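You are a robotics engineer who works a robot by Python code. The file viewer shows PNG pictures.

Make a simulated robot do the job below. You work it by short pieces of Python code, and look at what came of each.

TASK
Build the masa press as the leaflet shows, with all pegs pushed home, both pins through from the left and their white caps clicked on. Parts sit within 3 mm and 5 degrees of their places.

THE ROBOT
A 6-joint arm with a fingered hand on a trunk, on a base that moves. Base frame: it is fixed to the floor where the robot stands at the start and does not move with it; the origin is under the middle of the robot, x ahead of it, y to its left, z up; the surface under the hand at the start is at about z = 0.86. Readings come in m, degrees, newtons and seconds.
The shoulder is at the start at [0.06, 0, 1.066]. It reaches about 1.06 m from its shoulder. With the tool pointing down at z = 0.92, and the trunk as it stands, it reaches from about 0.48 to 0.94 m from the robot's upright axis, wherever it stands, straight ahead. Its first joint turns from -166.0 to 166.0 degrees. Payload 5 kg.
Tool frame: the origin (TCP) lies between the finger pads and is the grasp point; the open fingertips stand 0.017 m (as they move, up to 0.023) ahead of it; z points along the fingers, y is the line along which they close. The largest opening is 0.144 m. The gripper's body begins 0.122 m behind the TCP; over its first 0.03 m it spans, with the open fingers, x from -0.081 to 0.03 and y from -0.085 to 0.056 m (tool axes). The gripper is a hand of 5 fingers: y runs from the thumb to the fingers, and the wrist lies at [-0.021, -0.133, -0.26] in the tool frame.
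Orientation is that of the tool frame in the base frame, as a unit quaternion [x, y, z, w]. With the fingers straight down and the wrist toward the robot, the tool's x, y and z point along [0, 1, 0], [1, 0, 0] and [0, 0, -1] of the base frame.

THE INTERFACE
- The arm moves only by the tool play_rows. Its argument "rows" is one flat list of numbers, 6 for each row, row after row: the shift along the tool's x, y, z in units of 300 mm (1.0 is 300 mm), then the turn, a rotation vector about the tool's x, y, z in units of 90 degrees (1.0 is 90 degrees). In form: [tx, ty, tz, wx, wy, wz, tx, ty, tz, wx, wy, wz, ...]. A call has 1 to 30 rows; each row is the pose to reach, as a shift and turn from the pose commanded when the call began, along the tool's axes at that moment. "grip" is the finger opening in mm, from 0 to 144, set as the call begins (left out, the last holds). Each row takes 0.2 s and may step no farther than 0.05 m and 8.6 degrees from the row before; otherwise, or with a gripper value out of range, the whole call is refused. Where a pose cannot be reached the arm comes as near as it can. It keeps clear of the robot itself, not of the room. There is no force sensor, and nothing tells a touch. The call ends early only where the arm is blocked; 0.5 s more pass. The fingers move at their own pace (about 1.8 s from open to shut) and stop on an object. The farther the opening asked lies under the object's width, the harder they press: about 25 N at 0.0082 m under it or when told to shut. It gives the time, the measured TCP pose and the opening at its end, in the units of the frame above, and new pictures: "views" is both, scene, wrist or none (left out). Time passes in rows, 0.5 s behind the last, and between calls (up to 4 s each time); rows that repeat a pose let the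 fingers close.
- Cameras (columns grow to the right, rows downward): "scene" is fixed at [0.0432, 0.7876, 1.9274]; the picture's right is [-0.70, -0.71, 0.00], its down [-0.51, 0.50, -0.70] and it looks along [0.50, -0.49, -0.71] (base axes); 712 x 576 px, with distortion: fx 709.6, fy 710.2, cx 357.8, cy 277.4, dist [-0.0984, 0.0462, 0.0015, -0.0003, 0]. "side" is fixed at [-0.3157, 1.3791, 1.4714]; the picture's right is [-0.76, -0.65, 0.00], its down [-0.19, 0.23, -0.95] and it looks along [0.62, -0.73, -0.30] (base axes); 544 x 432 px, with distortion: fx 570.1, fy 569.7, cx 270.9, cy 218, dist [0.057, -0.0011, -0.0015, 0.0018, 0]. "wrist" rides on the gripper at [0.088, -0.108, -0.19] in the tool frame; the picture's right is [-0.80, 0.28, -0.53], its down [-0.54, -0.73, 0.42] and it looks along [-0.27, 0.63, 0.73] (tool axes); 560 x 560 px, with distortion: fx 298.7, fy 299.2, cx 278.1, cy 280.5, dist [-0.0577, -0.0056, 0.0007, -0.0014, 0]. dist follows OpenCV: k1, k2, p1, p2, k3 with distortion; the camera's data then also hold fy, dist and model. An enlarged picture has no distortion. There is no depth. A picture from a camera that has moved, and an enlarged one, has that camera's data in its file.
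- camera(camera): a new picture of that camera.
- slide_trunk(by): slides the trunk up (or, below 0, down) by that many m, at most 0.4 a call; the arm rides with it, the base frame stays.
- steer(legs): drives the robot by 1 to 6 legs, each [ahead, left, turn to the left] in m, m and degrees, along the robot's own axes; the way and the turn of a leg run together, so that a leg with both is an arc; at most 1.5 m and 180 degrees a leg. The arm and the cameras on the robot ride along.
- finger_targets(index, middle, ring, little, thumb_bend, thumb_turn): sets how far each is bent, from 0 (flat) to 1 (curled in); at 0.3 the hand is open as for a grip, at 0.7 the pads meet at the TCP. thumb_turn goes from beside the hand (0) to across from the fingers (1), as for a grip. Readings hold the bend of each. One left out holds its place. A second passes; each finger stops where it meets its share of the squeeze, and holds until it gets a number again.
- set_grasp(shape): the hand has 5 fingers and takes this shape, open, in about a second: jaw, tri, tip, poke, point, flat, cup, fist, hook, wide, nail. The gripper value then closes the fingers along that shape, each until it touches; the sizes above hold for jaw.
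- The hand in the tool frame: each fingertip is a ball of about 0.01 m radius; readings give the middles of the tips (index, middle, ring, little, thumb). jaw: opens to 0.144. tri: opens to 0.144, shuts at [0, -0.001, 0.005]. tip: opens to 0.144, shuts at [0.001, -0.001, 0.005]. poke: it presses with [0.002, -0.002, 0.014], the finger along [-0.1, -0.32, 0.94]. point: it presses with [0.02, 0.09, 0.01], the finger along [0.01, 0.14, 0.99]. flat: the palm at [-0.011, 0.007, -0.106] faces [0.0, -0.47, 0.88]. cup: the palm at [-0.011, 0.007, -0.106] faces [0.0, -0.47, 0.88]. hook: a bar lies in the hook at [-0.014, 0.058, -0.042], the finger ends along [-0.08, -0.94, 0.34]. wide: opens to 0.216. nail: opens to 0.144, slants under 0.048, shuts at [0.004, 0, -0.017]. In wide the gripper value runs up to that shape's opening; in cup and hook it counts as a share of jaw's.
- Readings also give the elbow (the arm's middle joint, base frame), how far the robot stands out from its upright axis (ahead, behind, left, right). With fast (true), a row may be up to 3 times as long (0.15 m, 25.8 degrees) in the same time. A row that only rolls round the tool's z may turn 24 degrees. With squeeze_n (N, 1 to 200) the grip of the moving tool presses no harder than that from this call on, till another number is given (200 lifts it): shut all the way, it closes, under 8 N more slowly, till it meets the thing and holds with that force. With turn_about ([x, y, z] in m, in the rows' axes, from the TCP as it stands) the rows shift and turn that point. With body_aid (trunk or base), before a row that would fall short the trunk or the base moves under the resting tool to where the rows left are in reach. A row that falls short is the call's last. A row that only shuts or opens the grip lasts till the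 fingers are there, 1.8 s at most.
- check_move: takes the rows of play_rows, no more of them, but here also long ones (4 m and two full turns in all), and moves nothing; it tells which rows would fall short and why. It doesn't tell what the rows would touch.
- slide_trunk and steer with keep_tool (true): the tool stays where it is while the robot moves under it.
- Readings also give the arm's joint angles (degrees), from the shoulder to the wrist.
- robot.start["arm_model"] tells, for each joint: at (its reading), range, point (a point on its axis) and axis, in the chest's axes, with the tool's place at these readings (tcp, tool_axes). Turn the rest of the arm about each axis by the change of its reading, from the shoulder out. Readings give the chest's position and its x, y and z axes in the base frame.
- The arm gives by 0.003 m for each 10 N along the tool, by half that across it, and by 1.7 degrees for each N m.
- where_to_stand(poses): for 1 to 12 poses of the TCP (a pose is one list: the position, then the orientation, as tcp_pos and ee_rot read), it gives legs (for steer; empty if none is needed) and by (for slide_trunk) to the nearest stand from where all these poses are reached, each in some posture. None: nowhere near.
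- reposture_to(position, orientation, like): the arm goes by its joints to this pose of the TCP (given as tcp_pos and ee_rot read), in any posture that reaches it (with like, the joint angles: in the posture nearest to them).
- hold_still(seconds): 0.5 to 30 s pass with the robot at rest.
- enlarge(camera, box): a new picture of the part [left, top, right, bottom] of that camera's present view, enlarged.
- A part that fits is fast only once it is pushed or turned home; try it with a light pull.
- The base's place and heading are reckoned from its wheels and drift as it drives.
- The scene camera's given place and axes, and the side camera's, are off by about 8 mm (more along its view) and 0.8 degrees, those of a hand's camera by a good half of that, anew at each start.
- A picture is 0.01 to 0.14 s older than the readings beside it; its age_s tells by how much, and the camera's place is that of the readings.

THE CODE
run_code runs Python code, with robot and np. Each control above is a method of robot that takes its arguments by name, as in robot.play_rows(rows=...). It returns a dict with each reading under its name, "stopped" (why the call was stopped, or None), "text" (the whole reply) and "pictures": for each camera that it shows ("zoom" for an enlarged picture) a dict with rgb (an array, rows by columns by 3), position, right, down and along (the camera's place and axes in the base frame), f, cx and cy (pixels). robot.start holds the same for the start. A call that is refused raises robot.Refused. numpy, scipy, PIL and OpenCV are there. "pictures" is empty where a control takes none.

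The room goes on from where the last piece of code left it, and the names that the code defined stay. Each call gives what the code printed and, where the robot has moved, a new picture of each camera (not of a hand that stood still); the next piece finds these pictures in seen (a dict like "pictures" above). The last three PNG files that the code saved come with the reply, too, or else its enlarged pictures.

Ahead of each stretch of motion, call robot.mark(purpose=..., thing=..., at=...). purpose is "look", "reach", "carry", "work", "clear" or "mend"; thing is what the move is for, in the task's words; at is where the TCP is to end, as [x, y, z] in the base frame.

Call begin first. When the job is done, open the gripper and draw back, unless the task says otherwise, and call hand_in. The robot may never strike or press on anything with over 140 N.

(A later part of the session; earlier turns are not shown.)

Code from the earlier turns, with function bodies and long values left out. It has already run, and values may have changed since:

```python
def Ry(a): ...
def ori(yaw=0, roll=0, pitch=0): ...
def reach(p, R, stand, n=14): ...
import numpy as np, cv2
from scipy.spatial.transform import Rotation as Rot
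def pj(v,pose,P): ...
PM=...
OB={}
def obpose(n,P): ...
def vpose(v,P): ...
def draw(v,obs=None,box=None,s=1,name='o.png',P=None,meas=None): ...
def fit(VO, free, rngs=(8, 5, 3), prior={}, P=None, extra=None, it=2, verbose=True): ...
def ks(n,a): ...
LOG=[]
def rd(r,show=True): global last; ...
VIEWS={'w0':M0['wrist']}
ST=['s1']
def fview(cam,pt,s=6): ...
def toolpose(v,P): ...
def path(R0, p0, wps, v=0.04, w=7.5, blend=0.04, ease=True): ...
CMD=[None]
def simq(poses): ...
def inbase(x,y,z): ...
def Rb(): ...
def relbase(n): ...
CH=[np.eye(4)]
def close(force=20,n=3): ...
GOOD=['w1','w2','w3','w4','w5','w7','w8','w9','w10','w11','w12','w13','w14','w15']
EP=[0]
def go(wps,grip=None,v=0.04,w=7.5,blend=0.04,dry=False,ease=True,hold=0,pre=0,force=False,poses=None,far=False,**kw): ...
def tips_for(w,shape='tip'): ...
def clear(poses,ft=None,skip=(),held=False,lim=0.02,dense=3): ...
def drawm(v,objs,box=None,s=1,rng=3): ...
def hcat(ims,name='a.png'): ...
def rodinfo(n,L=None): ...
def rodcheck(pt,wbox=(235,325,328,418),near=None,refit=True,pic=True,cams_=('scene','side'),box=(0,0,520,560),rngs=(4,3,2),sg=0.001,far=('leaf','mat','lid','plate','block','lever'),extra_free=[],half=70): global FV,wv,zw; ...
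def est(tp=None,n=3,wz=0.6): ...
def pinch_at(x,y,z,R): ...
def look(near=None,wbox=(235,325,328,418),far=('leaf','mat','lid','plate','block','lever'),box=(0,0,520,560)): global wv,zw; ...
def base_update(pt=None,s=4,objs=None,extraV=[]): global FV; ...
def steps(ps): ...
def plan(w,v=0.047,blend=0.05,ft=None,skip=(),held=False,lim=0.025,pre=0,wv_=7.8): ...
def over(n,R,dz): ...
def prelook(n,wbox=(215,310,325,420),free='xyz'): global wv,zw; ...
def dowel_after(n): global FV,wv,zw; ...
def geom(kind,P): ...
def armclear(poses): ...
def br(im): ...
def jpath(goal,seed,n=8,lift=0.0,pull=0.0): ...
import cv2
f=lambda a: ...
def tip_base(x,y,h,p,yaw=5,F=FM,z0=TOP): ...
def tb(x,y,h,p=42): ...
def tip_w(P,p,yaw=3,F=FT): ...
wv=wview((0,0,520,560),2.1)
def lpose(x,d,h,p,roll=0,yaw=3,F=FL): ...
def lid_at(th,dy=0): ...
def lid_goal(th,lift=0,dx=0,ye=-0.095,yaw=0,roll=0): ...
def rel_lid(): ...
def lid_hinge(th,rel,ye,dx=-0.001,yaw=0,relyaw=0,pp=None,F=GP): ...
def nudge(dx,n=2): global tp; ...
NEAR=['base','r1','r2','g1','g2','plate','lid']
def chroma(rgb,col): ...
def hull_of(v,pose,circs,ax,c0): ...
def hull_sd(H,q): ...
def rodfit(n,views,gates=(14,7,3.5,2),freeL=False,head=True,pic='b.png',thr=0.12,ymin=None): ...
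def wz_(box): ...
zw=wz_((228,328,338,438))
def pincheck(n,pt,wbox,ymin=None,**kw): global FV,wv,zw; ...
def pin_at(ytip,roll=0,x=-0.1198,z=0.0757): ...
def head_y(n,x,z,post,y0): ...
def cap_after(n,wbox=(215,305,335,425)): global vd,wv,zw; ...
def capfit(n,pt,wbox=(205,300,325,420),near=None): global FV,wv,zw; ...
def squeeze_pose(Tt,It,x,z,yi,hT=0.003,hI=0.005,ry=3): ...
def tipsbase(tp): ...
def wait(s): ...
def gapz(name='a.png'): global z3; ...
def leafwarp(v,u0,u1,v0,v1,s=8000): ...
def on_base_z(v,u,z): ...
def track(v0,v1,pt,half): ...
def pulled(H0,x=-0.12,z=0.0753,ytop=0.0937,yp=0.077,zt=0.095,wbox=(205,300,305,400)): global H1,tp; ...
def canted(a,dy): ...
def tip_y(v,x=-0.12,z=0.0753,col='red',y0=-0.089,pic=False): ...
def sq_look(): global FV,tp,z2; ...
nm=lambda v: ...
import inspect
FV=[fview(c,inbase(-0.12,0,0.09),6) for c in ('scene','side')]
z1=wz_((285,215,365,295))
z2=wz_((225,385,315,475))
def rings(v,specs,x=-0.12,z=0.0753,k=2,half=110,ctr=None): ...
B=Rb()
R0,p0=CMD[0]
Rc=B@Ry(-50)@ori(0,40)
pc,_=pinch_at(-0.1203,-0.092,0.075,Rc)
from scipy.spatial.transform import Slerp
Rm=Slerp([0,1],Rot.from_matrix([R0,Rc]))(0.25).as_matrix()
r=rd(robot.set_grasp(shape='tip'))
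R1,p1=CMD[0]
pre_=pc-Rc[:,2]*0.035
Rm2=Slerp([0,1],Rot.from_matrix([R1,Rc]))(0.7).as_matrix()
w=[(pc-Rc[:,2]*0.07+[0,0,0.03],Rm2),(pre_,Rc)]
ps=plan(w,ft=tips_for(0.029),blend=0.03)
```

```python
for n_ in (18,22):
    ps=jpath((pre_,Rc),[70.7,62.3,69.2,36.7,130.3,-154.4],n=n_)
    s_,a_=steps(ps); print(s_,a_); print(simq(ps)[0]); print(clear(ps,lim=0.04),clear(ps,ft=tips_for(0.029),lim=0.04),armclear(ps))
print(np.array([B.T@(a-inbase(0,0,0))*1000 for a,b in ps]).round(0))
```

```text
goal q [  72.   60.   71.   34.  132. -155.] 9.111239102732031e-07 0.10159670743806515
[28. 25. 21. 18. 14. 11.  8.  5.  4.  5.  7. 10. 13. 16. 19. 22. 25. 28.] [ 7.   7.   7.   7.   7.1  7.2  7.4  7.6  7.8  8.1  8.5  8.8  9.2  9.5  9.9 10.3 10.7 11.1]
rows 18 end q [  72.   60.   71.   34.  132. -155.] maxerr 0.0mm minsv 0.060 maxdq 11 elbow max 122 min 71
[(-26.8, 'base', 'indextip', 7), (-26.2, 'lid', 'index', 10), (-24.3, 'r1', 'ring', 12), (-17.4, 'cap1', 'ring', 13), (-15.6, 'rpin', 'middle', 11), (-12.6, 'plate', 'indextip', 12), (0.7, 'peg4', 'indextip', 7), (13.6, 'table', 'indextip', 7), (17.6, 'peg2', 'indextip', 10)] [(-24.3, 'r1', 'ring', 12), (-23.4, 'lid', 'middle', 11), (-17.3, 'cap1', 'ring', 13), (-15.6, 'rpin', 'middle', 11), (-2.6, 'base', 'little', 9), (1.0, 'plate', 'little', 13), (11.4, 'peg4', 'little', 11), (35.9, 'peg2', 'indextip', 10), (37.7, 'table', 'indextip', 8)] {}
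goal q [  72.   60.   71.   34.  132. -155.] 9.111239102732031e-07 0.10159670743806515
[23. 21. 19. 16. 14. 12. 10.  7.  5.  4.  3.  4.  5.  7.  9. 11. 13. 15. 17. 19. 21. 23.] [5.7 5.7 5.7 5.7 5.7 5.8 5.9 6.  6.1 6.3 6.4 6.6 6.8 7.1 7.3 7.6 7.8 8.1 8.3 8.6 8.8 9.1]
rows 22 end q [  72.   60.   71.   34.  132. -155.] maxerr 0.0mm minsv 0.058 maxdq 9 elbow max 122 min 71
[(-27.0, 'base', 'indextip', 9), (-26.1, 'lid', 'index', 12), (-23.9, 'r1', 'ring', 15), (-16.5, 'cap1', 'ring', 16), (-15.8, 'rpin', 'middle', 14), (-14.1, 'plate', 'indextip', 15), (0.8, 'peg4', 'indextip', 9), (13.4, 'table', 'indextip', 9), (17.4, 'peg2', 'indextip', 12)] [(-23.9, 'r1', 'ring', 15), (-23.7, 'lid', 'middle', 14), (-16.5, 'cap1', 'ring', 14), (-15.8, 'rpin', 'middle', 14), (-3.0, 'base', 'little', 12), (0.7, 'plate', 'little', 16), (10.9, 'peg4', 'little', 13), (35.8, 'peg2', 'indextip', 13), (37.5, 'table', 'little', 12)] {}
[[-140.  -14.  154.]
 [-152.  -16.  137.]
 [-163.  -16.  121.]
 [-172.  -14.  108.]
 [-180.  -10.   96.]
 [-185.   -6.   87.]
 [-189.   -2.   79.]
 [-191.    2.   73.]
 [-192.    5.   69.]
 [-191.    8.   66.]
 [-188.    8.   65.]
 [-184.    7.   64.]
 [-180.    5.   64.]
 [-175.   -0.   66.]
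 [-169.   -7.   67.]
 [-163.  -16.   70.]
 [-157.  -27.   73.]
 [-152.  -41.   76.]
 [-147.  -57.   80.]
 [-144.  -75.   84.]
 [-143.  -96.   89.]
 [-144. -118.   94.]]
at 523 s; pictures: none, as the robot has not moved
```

```python
def bez(P,u):
    P=[np.array(p) for p in P]
    while len(P)>1: P=[a*(1-u)+b*u for a,b in zip(P[:-1],P[1:])]
    return P[0]
R1,p1=CMD[0]
for mid in (Rm2,):
  for via in ([-0.15,-0.13,0.19],[-0.13,-0.15,0.20],[-0.12,-0.12,0.22]):
    N=18; u=np.cumsum(np.r_[0.5,np.ones(N-3),0.8,0.4]); u/=u[-1]
    sl=Slerp([0,1],Rot.from_matrix([R1,Rc]))
    ps=[(bez([p1,inbase(*via),pc-Rc[:,2]*0.09,pre_],x),sl(min(1,x*1.05)).as_matrix()) for x in u]
    s_,a_=steps(ps); print(via,s_.max(),a_.max(),simq(ps)[0],clear(ps,lim=0.03),clear(ps,ft=tips_for(0.029),lim=0.03))
    ps2=jpath((pre_,Rc),[70.7,62.3,69.2,36.7,130.3,-154.4],n=24); ps2=[(bez([p1,inbase(*via),pc-Rc[:,2]*0.09,pre_],(i+1)/24),R) for i,(p,R) in enumerate(ps2)]
    s_,a_=steps(ps2); print('  j',s_.max(),a_.max(),simq(ps2)[0],clear(ps2,lim=0.03))
```

```text
[-0.15, -0.13, 0.19] 20.0 5.8 rows 18 end q [  72.   60.   71.   34.  132. -155.] maxerr 0.0mm minsv 0.039 maxdq 34 elbow max 125 min 71 [(22.1, 'table', 'thumbtip', 17)] [(21.4, 'cap1', 'indextip', 17), (24.9, 'base', 'thumbtip', 17), (28.6, 'rpin', 'indextip', 17)]
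goal q [  72.   60.   71.   34.  132. -155.] 9.111239102732031e-07 0.10159670743806515
  j 15.0 8.3 rows 24 end q [  72.   60.   71.   34.  132. -155.] maxerr 0.0mm minsv 0.063 maxdq 10 elbow max 119 min 48 [(22.1, 'table', 'thumbtip', 23)]
[-0.13, -0.15, 0.2] 23.0 5.8 rows 18 end q [  72.   60.   71.   34.  132. -155.] maxerr 0.0mm minsv 0.040 maxdq 33 elbow max 124 min 71 [(22.1, 'table', 'thumbtip', 17)] [(21.4, 'cap1', 'indextip', 17), (24.9, 'base', 'thumbtip', 17), (28.6, 'rpin', 'indextip', 17)]
goal q [  72.   60.   71.   34.  132. -155.] 9.111239102732031e-07 0.10159670743806515
  j 17.0 8.3 rows 24 end q [  72.   60.   71.   34.  132. -155.] maxerr 0.0mm minsv 0.058 maxdq 10 elbow max 118 min 45 [(22.1, 'table', 'thumbtip', 23)]
[-0.12, -0.12, 0.22] 19.0 5.8 rows 18 end q [  72.   60.   71.   34.  132. -155.] maxerr 0.0mm minsv 0.040 maxdq 31 elbow max 124 min 71 [(22.1, 'table', 'thumbtip', 17)] [(21.4, 'cap1', 'indextip', 17), (24.9, 'base', 'thumbtip', 17), (28.6, 'rpin', 'indextip', 17)]
goal q [  72.   60.   71.   34.  132. -155.] 9.111239102732031e-07 0.10159670743806515
  j 14.0 8.3 rows 24 end q [  72.   60.   71.   34.  132. -155.] maxerr 0.0mm minsv 0.062 maxdq 10 elbow max 118 min 47 [(22.1, 'table', 'thumbtip', 23)]
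at 523 s; pictures: none, as the robot has not moved
```

```python
N=20; via=[-0.15,-0.13,0.19]
pj_=jpath((pre_,Rc),[70.7,62.3,69.2,36.7,130.3,-154.4],n=100); slj=Slerp(np.linspace(0,1,101),Rot.from_matrix([R1]+[R for p,R in pj_]))
u=np.cumsum(np.r_[0.6,np.ones(N-3),0.8,0.4]); u/=u[-1]
ps=[(bez([p1,inbase(*via),pc-Rc[:,2]*0.09,pre_],x),Rot.concatenate([sl(x),slj(x)]).mean().as_matrix()) for x in u]
s_,a_=steps(ps); print(s_.max(),a_.max(),simq(ps)[0],clear(ps,lim=0.03),armclear(ps))
assert a_.max()<8.5
robot.mark(purpose='reach',thing='white cap on the red pin, for a light pull',at=[float(x) for x in pc])
r=go(None,poses=ps,grip=30,squeeze_n=200)
tp=look(wbox=(205,280,325,400),far=('leaf','mat'))
hcat([br(zw['rgb']),rings(zw,[(-0.0952,0.0109),(-0.0967,0.0094),(-0.0771,0.0109)],k=2,half=140)],'a.png')
```

```text
goal q [  72.   60.   71.   34.  132. -155.] 9.111239102732031e-07 0.10159670743806515
18.0 6.7 rows 20 end q [  72.   60.   71.   34.  132. -155.] maxerr 0.0mm minsv 0.050 maxdq 15 elbow max 122 min 71 [(22.1, 'table', 'thumbtip', 19)] {}
rows 20 end q [  72.   60.   71.   34.  132. -155.] maxerr 0.0mm minsv 0.050 maxdq 15 elbow max 122 min 71
t 527.8 tcp [0.5435, -0.4329, 0.9546] [0.506, 0.698, 0.502, 0.067] w 0.0291 q [72.2, 59.1, 0.0, 72.7, 34.7, 131.7, -155.8] chest [0.0871, 0.0267, 1.0662]  
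 meas-aim mm [0.2 1.1 0.4] deg [ 0.23 -0.18 -0.57] | meas-chain [ 0.6 -0.3  1.3] [ 0.14 -0.11 -0.49]
w212 he_t [ 0.0868 -0.1096 -0.1899] he_R diff [-0.0086  0.3339 -0.1652]
 view w212 n 282 med|r| 0.48 out% 4
 vis-read mm [-0.8 -1.   0.1] deg [ 0.06 -0.03 -0.03] sd [np.float64(0.15), np.float64(0.1), np.float64(0.07)]
 pinch in base mm [-141.3 -114.7   92.7]
at 528 s; pictures: scene, wrist, side, a.png
```

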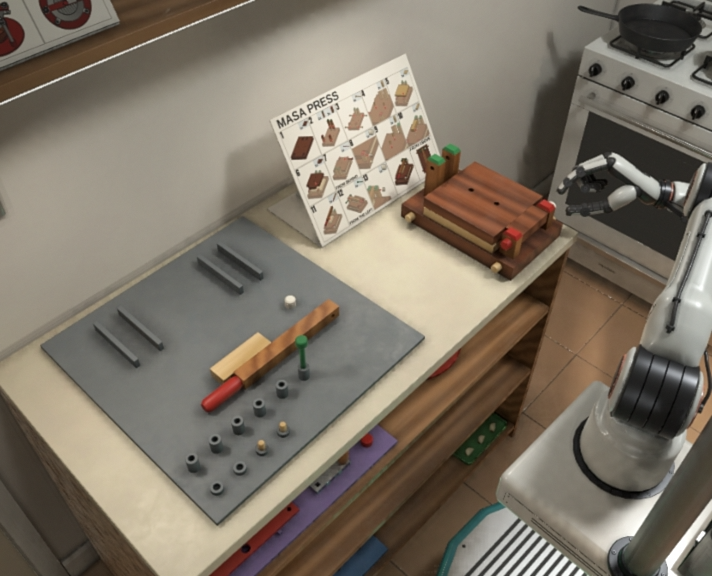

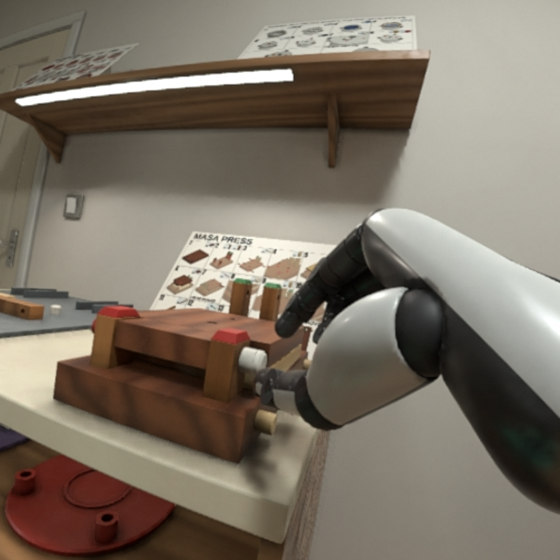

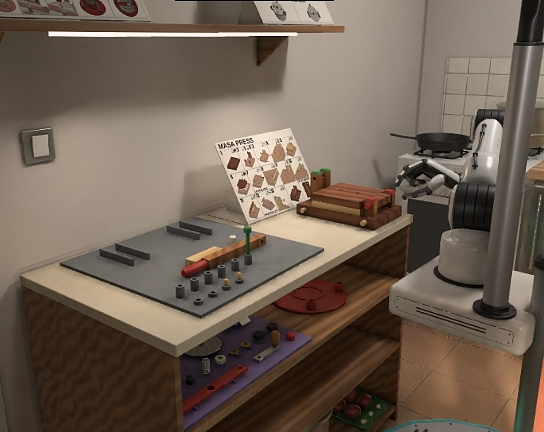

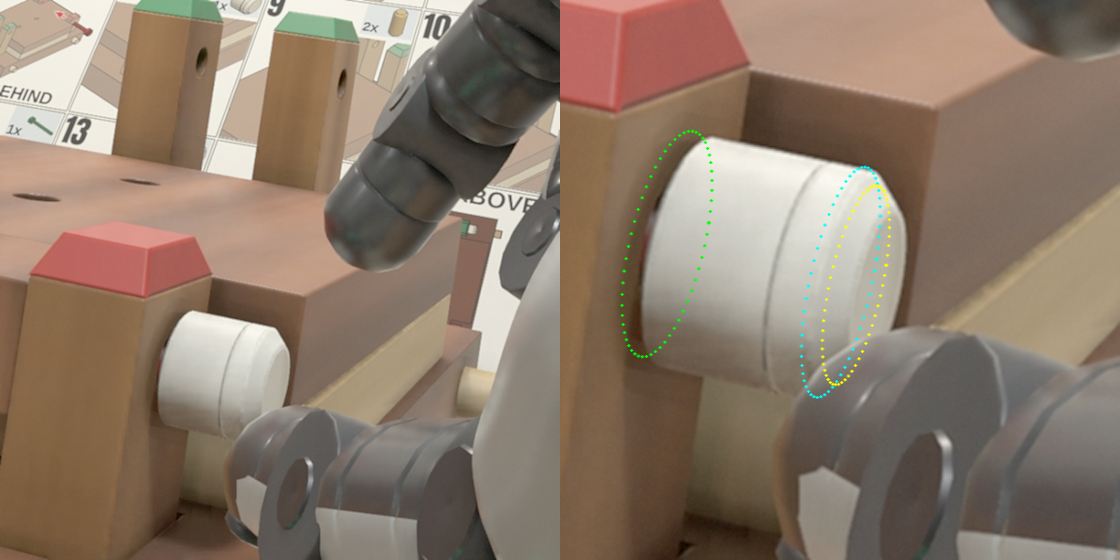

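```python
zc=wz_((195,315,285,405)); zc.update(col=False)
zw.update(col=False)
o={k:PM[k] for k in ks('r1','xyabc')}
fit([(wv,NEAR+['leaf','mat']),(zw,NEAR),(zc,NEAR)],ks(wv['id'],'xyzabc'),rngs=(4,3,2))
fit([(zw,['r1']),(zc,['r1'])],ks('r1','y'),rngs=(4,3,2)); R,t=relbase('r1'); print('r1 at hole',((t+R[:,2]*0.0657)*1000).round(1))
fit([(zw,['cap1']),(zc,['cap1'])],ks('cap1','xyz'),rngs=(8,5,3,2),prior={'cap1.x':(-0.12,0.0003)}); rodinfo('cap1')
hcat([br(drawm(zc,['cap1','r1','lid'])),br(zc['rgb'])],'a.png'); print(PM['rpoY'])
print([(k,v['rd'].get('clock')) for k,v in list(VIEWS.items())[-30:]])
```

```text
view w212 n 180 med|r| 0.59 out% 3
 view w212 n 31 med|r| 1.04 out% 6
r1 at hole [-120.2  -64.7   75.7]
 view w212 n 30 med|r| 0.4 out% 7
  cap1 top mm [-120.2  -98.9   75. ] tip [-120.2  -79.3   75. ] axis [ 0. -1.  0.]
0.02350853138059218
[('w183', 462.2), ('w184', 467.9), ('w185', 469.3), ('w186', 469.3), ('w187', 470.8), ('w188', 473.8), ('w189', 474.7), ('w190', 476.3), ('w191', 477.3), ('w192', 479.1), ('w193', 481.5), ('w194', 482.8), ('w195', 491.9), ('w196', 495.1), ('w197', 495.8), ('w198', 496.9), ('w199', 498.2), ('w200', 498.2), ('w201', 499.8), ('w202', 508.9), ('w203', 510.6), ('w204', 512.3), ('w205', 513.2), ('w206', 514.3), ('w207', 515.6), ('w208', 518.1), ('w209', 518.1), ('w210', 518.1), ('w211', 519.4), ('w212', 527.8)]
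at 528 s; pictures: a.png
```

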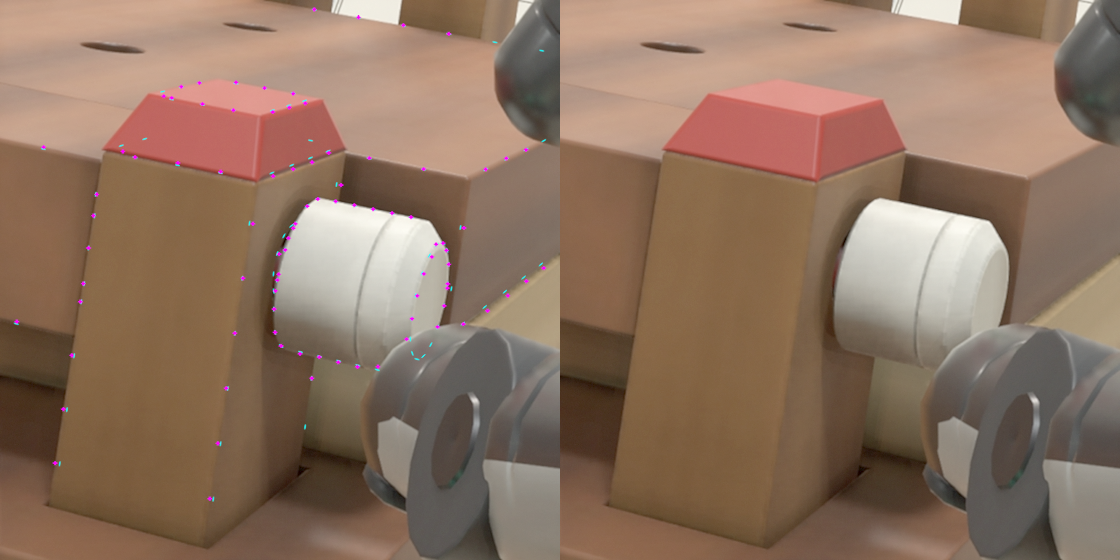

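```python
tp=toolpose(wv,PM); CMD[0]=est(tp); R0,p0=CMD[0]
pc,_=pinch_at(-0.1202,-0.0925,0.075,Rc)
ps=path(R0,p0,[(pc,Rc)],0.014,5,0.0); print(clear(ps,ft=tips_for(0.029),lim=0.008))
robot.mark(purpose='reach',thing='white cap on the red pin, for a light pull',at=[float(x) for x in pc])
r=go(None,poses=ps)
r=close(12,2)
H0=[fview(c,inbase(-0.12,0.082,0.076)) for c in ('scene','side')]
tp=look(wbox=(205,300,305,400),far=('leaf','mat')); zw.update(col=False)
fit([(wv,NEAR+['leaf','mat']),(zw,NEAR)],ks(wv['id'],'xyzabc'),rngs=(4,3,2))
fit([(zw,['cap1'])],ks('cap1','yz'),rngs=(8,5,3,2)); rodinfo('cap1'); Z0=zw
hcat([br(drawm(zw,['cap1','r1','lid']))]+[br(v['rgb']) for v in H0],'a.png')
```

```text
est-vis mm [ 0.   0.3 -0.3] deg [-0.04  0.04  0.12]
[(-0.3, 'lid', 'indextip', 3), (3.9, 'cap1', 'indextip', 3), (4.4, 'base', 'thumbtip', 3), (5.1, 'r1', 'thumbtip', 3)]
rows 4 end q [  70.   59.   75.   37.  128. -156.] maxerr 0.0mm minsv 0.104 maxdq 1 elbow max 75 min 73
t 528.9 tcp [0.5648, -0.4108, 0.937] [0.504, 0.702, 0.499, 0.063] w 0.0292 q [69.8, 59.0, 0.0, 75.5, 37.1, 128.4, -156.2] chest [0.0872, 0.0267, 1.0662]  
 meas-aim mm [ 0.7  1.2 -0. ] deg [-0.04  0.21  0.02] | meas-chain [0.7 0.2 1. ] [ 0.07  0.08 -0.38]
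rows 2 end q [  70.   59.   75.   37.  128. -156.] maxerr 0.0mm minsv 0.107 maxdq 0 elbow max 75 min 75
t 530.4 tcp [0.5646, -0.411, 0.9368] [0.504, 0.702, 0.499, 0.063] w 0.0173 q [69.8, 59.0, 0.0, 75.5, 37.2, 128.3, -156.2] chest [0.0872, 0.0267, 1.0662]  
 meas-aim mm [ 0.5  1.  -0.2] deg [-0.04  0.21  0.02] | meas-chain [0.5 0.  0.4] [ 0.07  0.08 -0.36]
 tips [0.0001, 0.0194, 0.0057] [-0.0007, -0.018, 0.0044]
w213 he_t [ 0.0875 -0.1081 -0.1908] he_R diff [-0.1175  0.2408  0.0843]
 view w213 n 271 med|r| 0.58 out% 6
 vis-read mm [-0.7 -1.4  0.4] deg [ 0.09 -0.01 -0.13] sd [np.float64(0.14), np.float64(0.09), np.float64(0.06)]
 pinch in base mm [-120.4  -93.    75.2]
 view w213 n 149 med|r| 0.64 out% 11
 view w213 n 19 med|r| 0.25 out% 0
  cap1 top mm [-120.2  -98.8   76.3] tip [-120.2  -79.1   76.3] axis [ 0. -1.  0.]
at 530 s; pictures: scene, wrist, side, a.png
```

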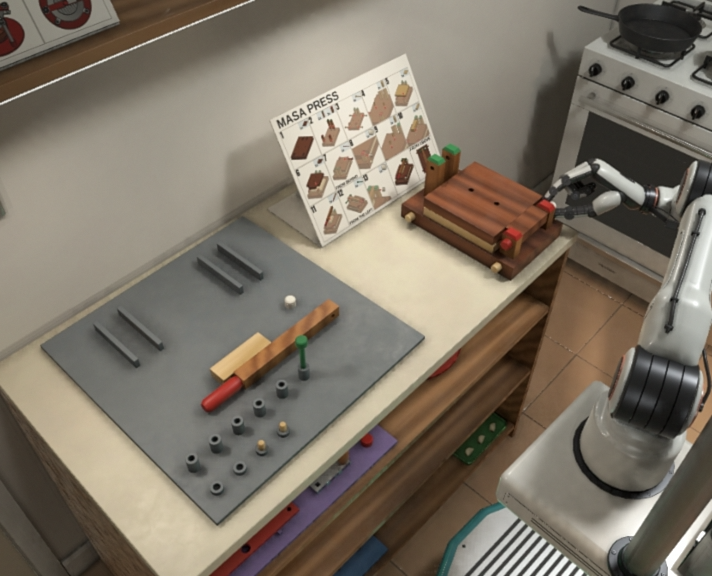

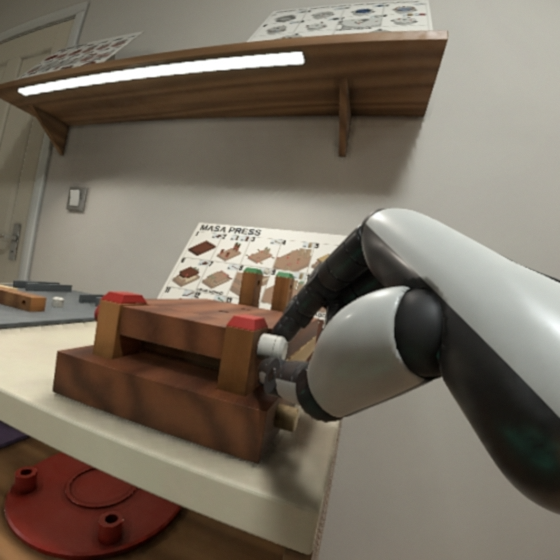

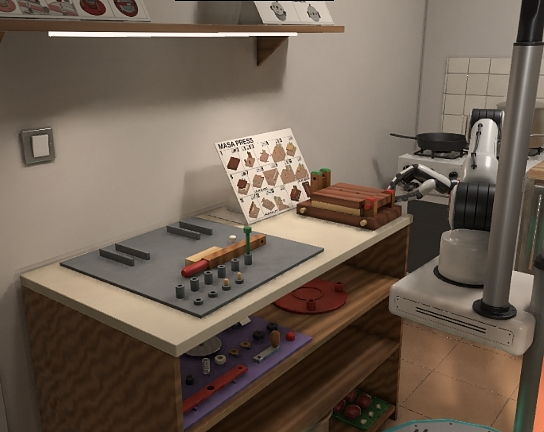

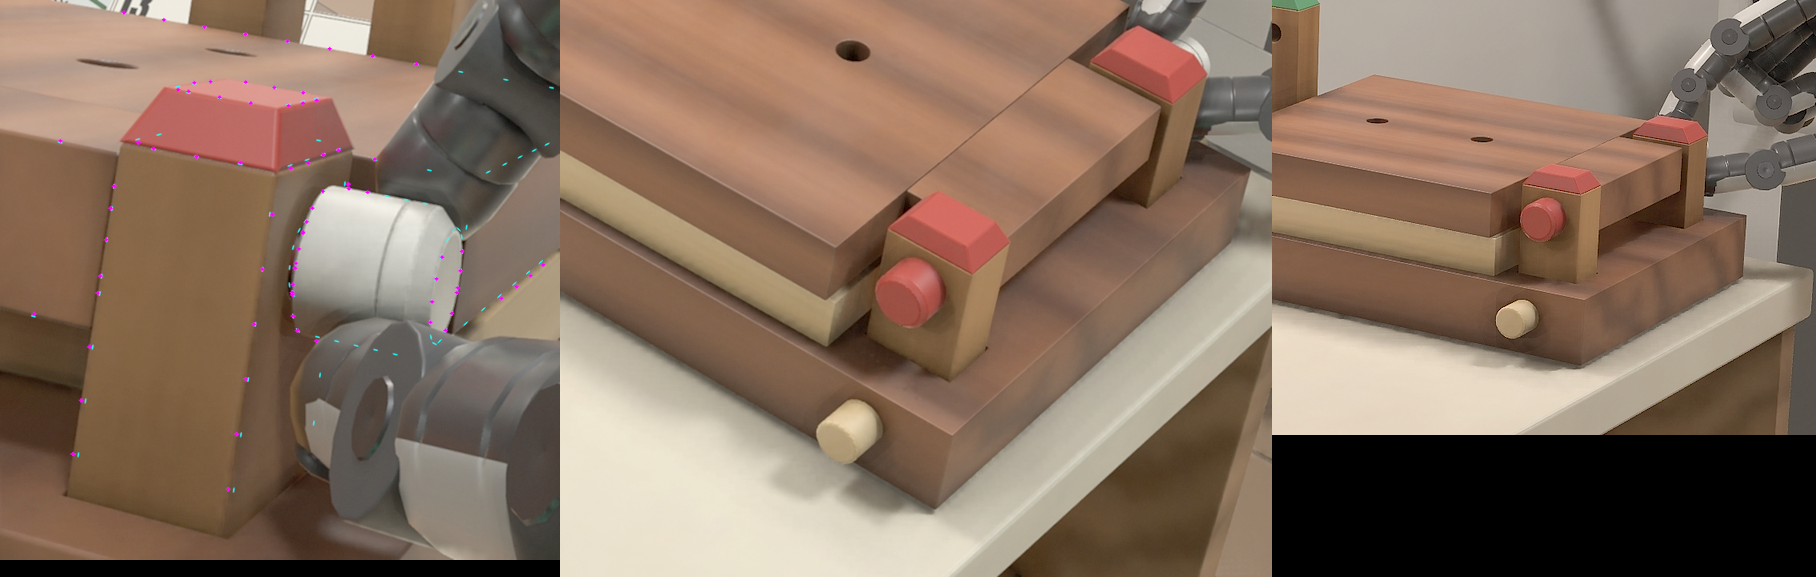

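```python
R0,p0=CMD[0]; pA=p0.copy()
ps=[(p0+B@[0,-0.0015,0],R0),(p0+B@[0,-0.003,0],R0)]
robot.mark(purpose='work',thing='white cap on the red pin: light pull',at=[float(x) for x in ps[-1][0]])
r=go(None,poses=ps)
pulled(H0,ytop=0.0907); GOOD.remove(wv['id']); zw.update(col=False)
fit([(wv,NEAR+['leaf','mat']),(zw,['base','lid'])],ks(wv['id'],'xyzabc'),rngs=(4,3,2))
fit([(zw,['cap1'])],ks('cap1','yz'),rngs=(8,5,3,2)); rodinfo('cap1')
hcat([br(Z0['rgb']),br(drawm(zw,['cap1','r1','lid']))],'a.png')
```

```text
rows 2 end q [  70.   60.   74.   37.  128. -156.] maxerr 0.0mm minsv 0.106 maxdq 1 elbow max 75 min 74
t 531.1 tcp [0.5632, -0.4117, 0.9361] [0.504, 0.702, 0.499, 0.063] w 0.017 q [69.8, 59.2, 0.0, 75.1, 37.1, 128.4, -156.1] chest [0.0872, 0.0269, 1.0662]  
 meas-aim mm [-1.   3.2 -0.9] deg [-0.04  0.21  0.02] | meas-chain [-1.   2.  -0.3] [ 0.06  0.07 -0.33]
w214 he_t [ 0.0852 -0.1077 -0.1904] he_R diff [-0.0495  0.3965  0.0207]
 view w214 n 271 med|r| 0.57 out% 6
 vis-read mm [ 0.7 -1.3  0.7] deg [ 0.14  0.01 -0.06] sd [np.float64(0.14), np.float64(0.09), np.float64(0.06)]
 pinch in base mm [-120.4  -93.6   74.7]
   scene head dy (-0.24, 1.0) post dy (-0.17, 1.0)
   side head dy (-0.11, 0.99) post dy (-0.47, 1.0)
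 view w214 n 205 med|r| 0.61 out% 7
 view w214 n 19 med|r| 0.35 out% 0
  cap1 top mm [-120.2  -98.8   75.9] tip [-120.2  -79.2   75.9] axis [ 0. -1.  0.]
at 531 s; pictures: scene, wrist, side, a.png
```

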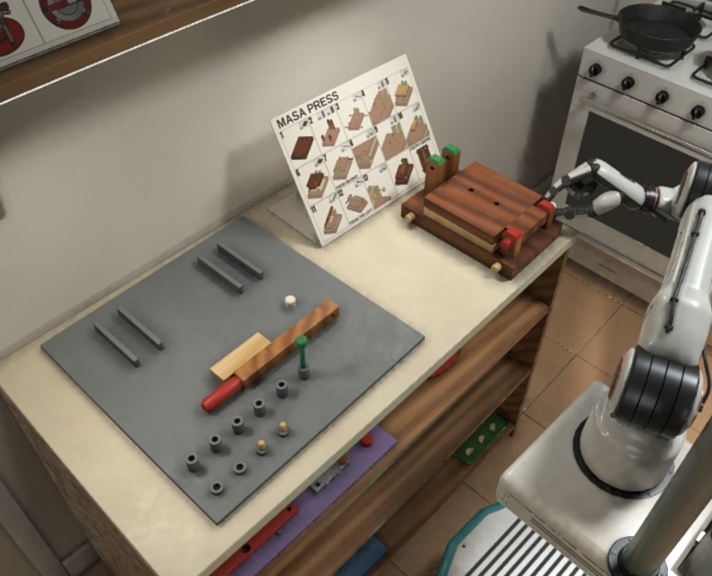

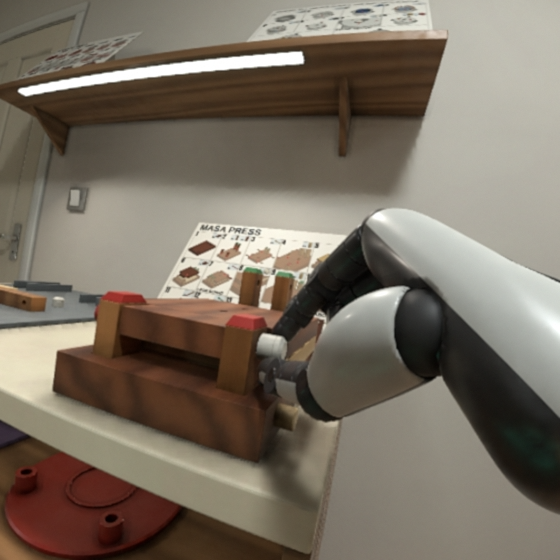

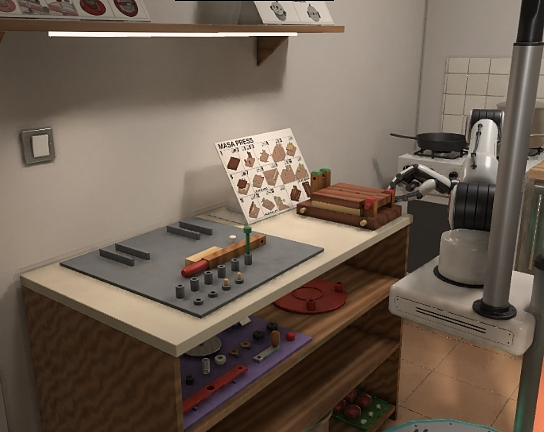

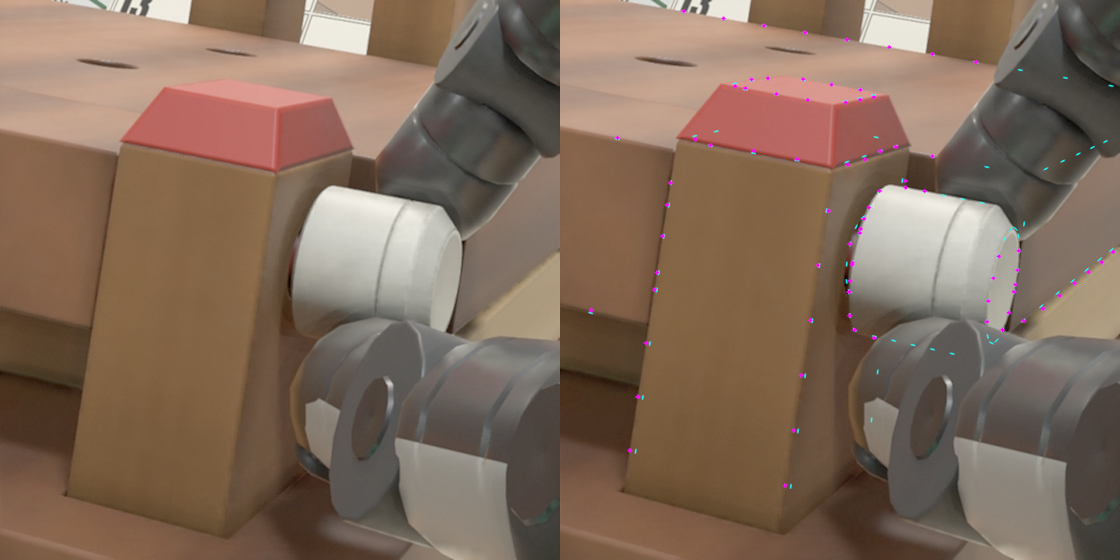

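```python
hcat([rings(zc,[(-0.0793,0.0109),(-0.0913,0.0109),(-0.096,0.0109)],z=0.075,k=3,half=110,ctr=-0.089)],'a.png')
```

```text
at 531 s; pictures: a.png
```

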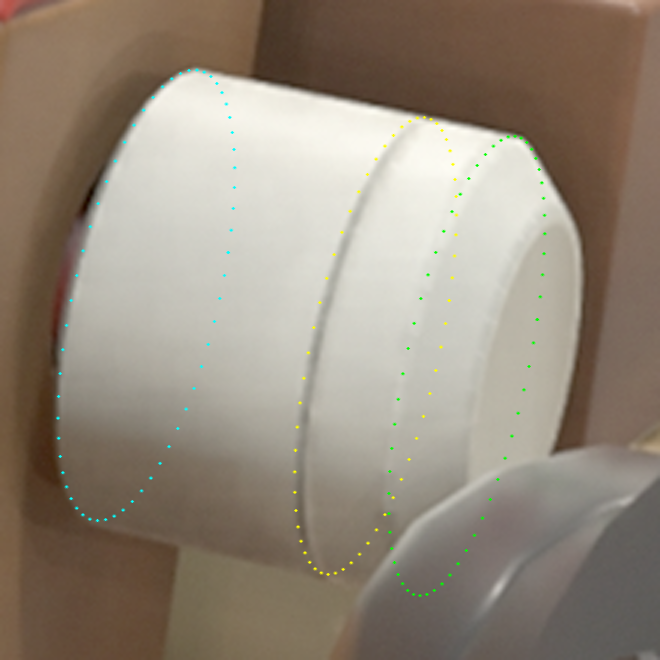

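```python
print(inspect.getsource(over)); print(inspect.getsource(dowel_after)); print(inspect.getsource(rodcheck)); print(list(OB)); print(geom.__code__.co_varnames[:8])
PM['cap1.y']=-0.0989; PM['cap1.z']=0.0752; PM['rpin.y']=0.0907
for n in ('d3','d4','gpin','cap2','block','lever'): print(n,obpose(n,PM)[1].round(4),OB[n]['kind'],OB[n]['frame'])
FVd=[fview(c,np.array([0.62,0.42,0.88]),6) for c in ('scene','side')]
hcat([br(draw(v,['d3','d4','gpin','lever','block'],name=None)) for v in FVd],'a.png')
st=(0.112,0.024,-0.5,1.066)
for y_ in (-20,0,15,25):
    print(y_,reach(inbase(0.035,0,0.115),ori(y_),st),reach(inbase(-0.035,0,0.115),ori(y_),st))
print(reach(obpose('d3',PM)[1],ori(32),st),reach(obpose('d4',PM)[1],ori(32),st))
```

```text
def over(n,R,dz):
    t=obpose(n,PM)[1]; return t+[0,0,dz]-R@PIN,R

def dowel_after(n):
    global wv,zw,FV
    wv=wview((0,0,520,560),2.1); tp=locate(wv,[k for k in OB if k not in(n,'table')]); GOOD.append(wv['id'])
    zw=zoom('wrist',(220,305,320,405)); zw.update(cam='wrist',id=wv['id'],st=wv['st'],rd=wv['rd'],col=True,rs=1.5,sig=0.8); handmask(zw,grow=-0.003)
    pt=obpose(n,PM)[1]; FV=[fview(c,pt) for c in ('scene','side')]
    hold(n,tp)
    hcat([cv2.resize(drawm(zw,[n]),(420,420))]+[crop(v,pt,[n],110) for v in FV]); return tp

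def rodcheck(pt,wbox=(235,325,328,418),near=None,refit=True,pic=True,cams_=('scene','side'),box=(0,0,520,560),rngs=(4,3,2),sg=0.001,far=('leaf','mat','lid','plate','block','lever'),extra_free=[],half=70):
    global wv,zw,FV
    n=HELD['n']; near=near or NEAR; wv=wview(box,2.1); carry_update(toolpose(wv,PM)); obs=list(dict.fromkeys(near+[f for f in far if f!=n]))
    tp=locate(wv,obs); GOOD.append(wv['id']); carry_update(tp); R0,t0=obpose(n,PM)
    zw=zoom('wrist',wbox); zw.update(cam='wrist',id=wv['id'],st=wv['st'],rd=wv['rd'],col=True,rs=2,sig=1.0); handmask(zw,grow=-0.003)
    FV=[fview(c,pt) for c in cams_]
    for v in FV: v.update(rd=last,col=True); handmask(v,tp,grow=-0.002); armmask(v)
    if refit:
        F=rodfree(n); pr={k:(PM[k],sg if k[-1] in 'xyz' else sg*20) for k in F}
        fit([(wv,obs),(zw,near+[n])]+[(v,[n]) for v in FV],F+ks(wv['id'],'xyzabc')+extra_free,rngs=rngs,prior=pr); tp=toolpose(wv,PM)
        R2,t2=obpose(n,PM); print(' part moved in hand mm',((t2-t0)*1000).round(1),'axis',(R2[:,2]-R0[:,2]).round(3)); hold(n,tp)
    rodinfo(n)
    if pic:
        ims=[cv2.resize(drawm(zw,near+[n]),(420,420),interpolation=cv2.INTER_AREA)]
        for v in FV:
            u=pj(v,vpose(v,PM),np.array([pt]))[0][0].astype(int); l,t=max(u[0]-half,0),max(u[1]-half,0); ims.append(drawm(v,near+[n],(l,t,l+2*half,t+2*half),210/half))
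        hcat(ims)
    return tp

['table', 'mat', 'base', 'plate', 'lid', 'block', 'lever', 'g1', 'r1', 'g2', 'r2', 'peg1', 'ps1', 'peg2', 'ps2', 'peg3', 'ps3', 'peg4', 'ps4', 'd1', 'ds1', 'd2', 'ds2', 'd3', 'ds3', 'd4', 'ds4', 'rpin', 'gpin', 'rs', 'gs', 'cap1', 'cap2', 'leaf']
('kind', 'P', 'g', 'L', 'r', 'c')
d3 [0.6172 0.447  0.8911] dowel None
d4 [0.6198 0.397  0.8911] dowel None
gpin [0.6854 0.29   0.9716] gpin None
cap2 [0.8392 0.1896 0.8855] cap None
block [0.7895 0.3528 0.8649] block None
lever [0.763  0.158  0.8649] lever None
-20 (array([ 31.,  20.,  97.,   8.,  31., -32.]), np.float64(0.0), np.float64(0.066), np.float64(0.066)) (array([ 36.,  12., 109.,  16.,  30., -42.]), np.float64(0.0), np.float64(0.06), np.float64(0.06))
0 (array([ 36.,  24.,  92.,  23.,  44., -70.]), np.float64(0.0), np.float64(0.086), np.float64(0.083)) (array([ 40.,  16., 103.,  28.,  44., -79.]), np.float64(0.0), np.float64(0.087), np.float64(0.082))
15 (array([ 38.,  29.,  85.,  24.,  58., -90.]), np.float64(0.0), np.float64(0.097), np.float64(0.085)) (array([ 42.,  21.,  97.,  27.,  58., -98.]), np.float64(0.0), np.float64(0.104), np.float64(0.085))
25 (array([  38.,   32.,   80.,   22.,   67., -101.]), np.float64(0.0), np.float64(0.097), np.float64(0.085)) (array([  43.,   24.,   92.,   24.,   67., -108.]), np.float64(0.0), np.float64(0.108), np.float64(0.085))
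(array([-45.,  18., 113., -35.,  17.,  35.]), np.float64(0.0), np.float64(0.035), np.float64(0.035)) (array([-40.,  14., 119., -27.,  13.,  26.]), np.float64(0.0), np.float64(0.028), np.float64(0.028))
at 531 s; pictures: a.png
```

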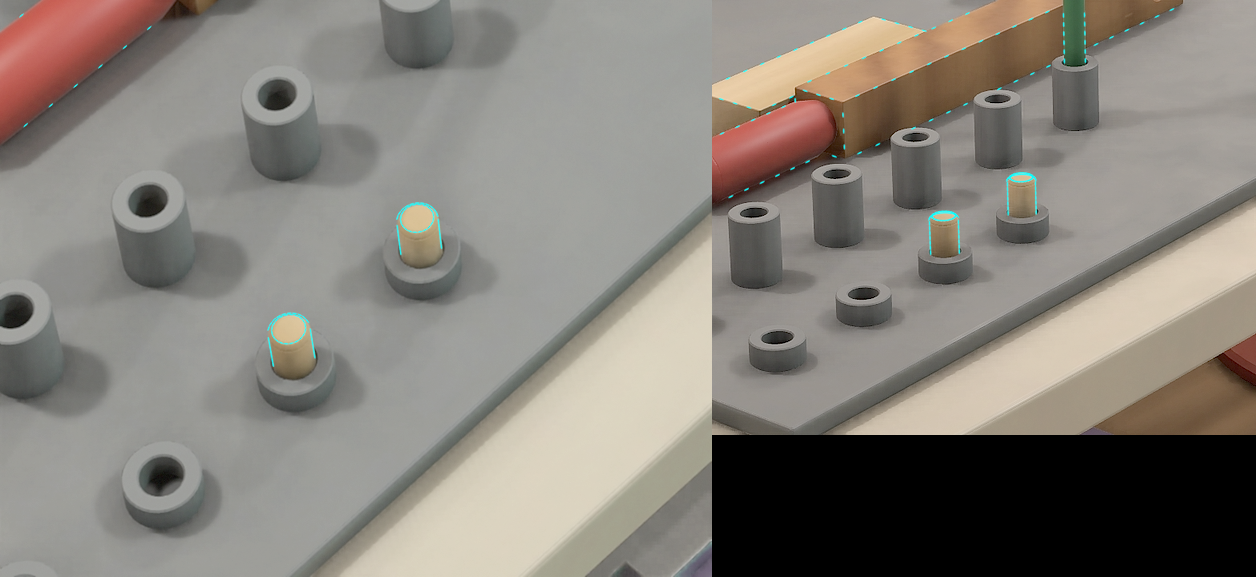

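```python
for y_ in (0,10,20,45,55,65):
    R_=ori(y_); print(y_,[reach(obpose(n,PM)[1],R_,st)[::2] for n in ('d4','d3')],[clear([over(n,R_,-0.0045)],ft=tips_for(0.022),lim=0.012) for n in ('d4','d3')])
for y_ in (0,15):
    for x_ in (0.035,-0.035): print(y_,x_,clear([pinch_at(x_,0,0.0883+0.009,ori(y_))],ft=tips_for(0.022),lim=0.03))
print(geom('lid',PM).keys() if hasattr(geom('lid',PM),'keys') else type(geom('lid',PM))); print({k:round(float(v),4) for k,v in PM.items() if k.startswith(('ld','lid','bl','lv','dw'))})
```

```text
0 [(array([-49.,  17., 115., -64.,  39.,  80.]), np.float64(0.075)), (array([-53.,  22., 108., -62.,  44.,  79.]), np.float64(0.083))] [[(4.4, 'ds4', 'indextip', 0), (5.3, 'd4', 'thumbtip', 0), (8.2, 'ps4', 'indextip', 0), (9.5, 'mat', 'indextip', 0)], [(4.4, 'ds3', 'indextip', 0), (5.3, 'd3', 'thumbtip', 0), (8.2, 'ps3', 'indextip', 0), (9.5, 'mat', 'indextip', 0)]]
10 [(array([-46.,  15., 117., -61.,  30.,  72.]), np.float64(0.058)), (array([-51.,  20., 110., -60.,  35.,  72.]), np.float64(0.067))] [[(4.4, 'ds4', 'indextip', 0), (5.3, 'd4', 'indextip', 0), (9.5, 'mat', 'indextip', 0), (9.5, 'ps4', 'indextip', 0)], [(4.4, 'ds3', 'indextip', 0), (5.3, 'd3', 'indextip', 0), (9.4, 'ps3', 'indextip', 0), (9.5, 'mat', 'indextip', 0)]]
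20 [(array([-44.,  14., 119., -53.,  21.,  60.]), np.float64(0.042)), (array([-48.,  18., 112., -54.,  26.,  61.]), np.float64(0.051))] [[(4.4, 'ds4', 'indextip', 0), (5.3, 'd4', 'thumbtip', 0), (9.5, 'mat', 'indextip', 0)], [(4.4, 'ds3', 'indextip', 0), (5.3, 'd3', 'thumbtip', 0), (9.5, 'mat', 'indextip', 0)]]
45 [(array([-36.,  14., 118.,  24.,  14., -38.]), np.float64(0.029)), (array([-41.,  18., 113.,   9.,  14., -19.]), np.float64(0.031))] [[(4.4, 'ds4', 'indextip', 0), (5.3, 'd4', 'thumbtip', 0), (9.5, 'mat', 'indextip', 0)], [(4.3, 'ds3', 'indextip', 0), (5.3, 'd3', 'thumbtip', 0), (9.5, 'mat', 'indextip', 0)]]
55 [(array([-33.,  16., 116.,  40.,  21., -67.]), np.float64(0.042)), (array([-39.,  19., 111.,  32.,  20., -54.]), np.float64(0.04))] [[(4.3, 'ds4', 'indextip', 0), (5.3, 'd4', 'thumbtip', 0), (9.5, 'mat', 'indextip', 0)], [(4.3, 'ds3', 'indextip', 0), (5.3, 'd3', 'thumbtip', 0), (9.5, 'mat', 'indextip', 0)]]
65 [(array([-31.,  18., 114.,  43.,  30., -84.]), np.float64(0.058)), (array([-36.,  21., 109.,  39.,  28., -75.]), np.float64(0.055))] [[(4.3, 'ds4', 'indextip', 0), (5.3, 'd4', 'thumbtip', 0), (9.5, 'mat', 'indextip', 0), (11.6, 'd3', 'indextip', 0)], [(4.3, 'ds3', 'indextip', 0), (5.3, 'd3', 'thumbtip', 0), (9.5, 'mat', 'indextip', 0)]]
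0 0.035 [(-3.2, 'lid', 'indextip', 0), (4.9, 'g2', 'middle', 0), (8.2, 'g1', 'index', 0), (22.6, 'plate', 'indextip', 0)]
0 -0.035 [(-3.2, 'lid', 'indextip', 0), (22.6, 'plate', 'indextip', 0)]
15 0.035 [(-3.3, 'lid', 'indextip', 0), (-3.0, 'g2', 'ring', 0), (9.0, 'g1', 'index', 0), (22.6, 'plate', 'indextip', 0)]
15 -0.035 [(-3.2, 'lid', 'indextip', 0), (22.6, 'plate', 'indextip', 0)]
<class 'G'>
{'ldL': 0.19, 'ldW': 0.1898, 'ldH': 0.0254, 'dwL': 0.026, 'dwr': 0.006, 'lid.x': 0.7293, 'lid.y': -0.2902, 'lid.z': 0.9176, 'lid.a': 0.0, 'lid.b': 0.0, 'lid.c': 0.0, 'block.x': 0.7895, 'block.y': 0.3528, 'block.z': 0.8649, 'block.a': 0.0, 'block.b': 0.0, 'block.c': 0.0}
at 531 s; pictures: none, as the robot has not moved
```

```python
for y_ in (-40,-25,-12,0,10):
  for ro in (0,):
    print(y_,ro,clear([pinch_at(0.036,0,0.0883+0.0145,ori(y_,ro))],ft=tips_for(0.022),lim=0.03,skip=('plate',)),reach(inbase(0.035,0,0.11),ori(y_,ro),st)[::2])
Rd=ori(10)
R0,p0=CMD[0]
ps1=[(pA,R0)]*2+path(R0,pA,[(pA-Rc[:,2]*0.04,Rc),(pA-Rc[:,2]*0.06+[0,0,0.02],Rc)],0.025,6,0.02)
g=over('d4',Rd,0.03)
sv_=CMD[0]; CMD[0]=(ps1[-1][1],ps1[-1][0]); 
for via in ([(inbase(-0.14,-0.10,0.20),ori(5,25,10)),(np.array([0.62,0.0,1.10]),ori(5,0,-18)),(np.array([0.61,0.36,1.05]),ori(8,0,-8))],[(inbase(-0.14,-0.10,0.20),ori(10,25,10)),(np.array([0.62,0.0,1.08]),ori(-10,0,-25)),(np.array([0.61,0.36,1.05]),ori(5,0,-8))]):
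    ps=plan(via+[(g[0]+[0,0,0.04],Rd),g],ft=tips_for(0.022),blend=0.06); print(armclear(ps))
CMD[0]=sv_
```

```text
-40 0 [(2.3, 'lid', 'indextip', 0), (12.7, 'g2', 'index', 0)] (array([ 27.,  19.,  99., -26.,  30.,  19.]), np.float64(0.064))
-25 0 [(2.3, 'lid', 'indextip', 0), (7.6, 'g2', 'index', 0), (23.6, 'g1', 'index', 0)] (array([ 30.,  20.,  98.,   1.,  29., -19.]), np.float64(0.062))
-12 0 [(2.3, 'lid', 'indextip', 0), (8.5, 'g2', 'middle', 0), (14.1, 'g1', 'index', 0)] (array([ 33.,  22.,  96.,  17.,  35., -50.]), np.float64(0.072))
0 0 [(2.3, 'lid', 'indextip', 0), (3.9, 'g2', 'middle', 0), (8.2, 'g1', 'index', 0)] (array([ 36.,  24.,  92.,  24.,  44., -71.]), np.float64(0.085))
10 0 [(-0.8, 'g2', 'ring', 0), (2.2, 'lid', 'indextip', 0), (7.5, 'g1', 'index', 0)] (array([ 37.,  27.,  88.,  25.,  53., -85.]), np.float64(0.094))
n 27 maxstep 45.0 7.5 | rows 27 end q [-46.  11. 115. -54.  34.  62.] maxerr 0.0mm minsv 0.067 maxdq 12 elbow max 115 min 71
  [(22.9, 'd4', 'indextip', 26)]
{}
n 26 maxstep 47.0 7.8 | rows 26 end q [-46.  11. 115. -54.  34.  62.] maxerr 0.0mm minsv 0.067 maxdq 13 elbow max 115 min 71
  [(22.9, 'd4', 'indextip', 25)]
{}
at 531 s; pictures: none, as the robot has not moved
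```

```python
R0,p0=CMD[0]
robot.mark(purpose='clear',thing='white cap on the red pin: let go',at=[float(x) for x in ps1[-1][0]])
ps1=[(pA,R0)]*3+path(R0,pA,[(pA-Rc[:,2]*0.04,Rc),(pA-Rc[:,2]*0.06+[0,0,0.02],Rc)],0.025,6,0.02)
r=go(None,poses=ps1,grip=29,squeeze_n=200)
via=[(inbase(-0.14,-0.10,0.20),ori(5,25,10)),(np.array([0.62,0.0,1.08]),ori(0,0,-20)),(np.array([0.61,0.36,1.04]),ori(8,0,-8))]
ps=plan(via+[(g[0]+[0,0,0.04],Rd),g],ft=tips_for(0.029),blend=0.06)
robot.mark(purpose='reach',thing='dowel',at=[float(x) for x in over('d4',Rd,-0.0045)[0]])
r=go(None,poses=ps,grip=22,squeeze_n=200)
tp=prelook('d4'); hcat([br(drawm(zw,['d4','ds4']))],'a.png')
```

```text
rows 8 end q [  74.   58.   69.   32.  135. -153.] maxerr 0.0mm minsv 0.099 maxdq 2 elbow max 75 min 69
t 533.2 tcp [0.5275, -0.4485, 0.9841] [0.505, 0.702, 0.498, 0.063] w 0.027 q [73.7, 57.8, 0.0, 69.6, 32.1, 134.7, -153.6] chest [0.0871, 0.0266, 1.0661]  
 meas-aim mm [-1.   1.7 -2.4] deg [-0.12  0.33 -0.06] | meas-chain [-1.   0.4 -1.8] [-0.02  0.17 -0.4 ]
n 26 maxstep 47.0 7.8 | rows 26 end q [-46.  11. 115. -54.  34.  62.] maxerr 0.0mm minsv 0.067 maxdq 12 elbow max 115 min 71
  [(24.3, 'ps4', 'indextip', 25), (24.7, 'd4', 'indextip', 25)]
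rows 26 end q [-46.  11. 115. -54.  34.  62.] maxerr 0.0mm minsv 0.067 maxdq 12 elbow max 115 min 71
t 539.7 tcp [0.6129, 0.3777, 0.9304] [0.659, 0.752, -0.001, -0.005] w 0.0202 q [-46.1, 11.0, 0.0, 115.5, -52.8, 34.1, 61.2] chest [0.089, 0.0292, 1.0659]  
 meas-aim mm [-1.   3.7 -1.5] deg [0.22 0.57 0.36] | meas-chain [-0.8  2.4 -0.4] [0.1  0.22 0.23]
w215 he_t [ 0.0863 -0.1091 -0.1911] he_R diff [-0.1413  0.0828  0.1023]
 view w215 n 298 med|r| 0.56 out% 4
 vis-read mm [ 2.6 -0.3  3. ] deg [-0.12 -0.14 -0.26] sd [np.float64(0.05), np.float64(0.04), np.float64(0.1)]
d4 origin in tool mm [-2.5 -1.9 36.5] tips [0.0008, 0.0213, 0.0063] [0.0007, -0.0215, 0.0036]
at 540 s; pictures: scene, wrist, side, a.png
```

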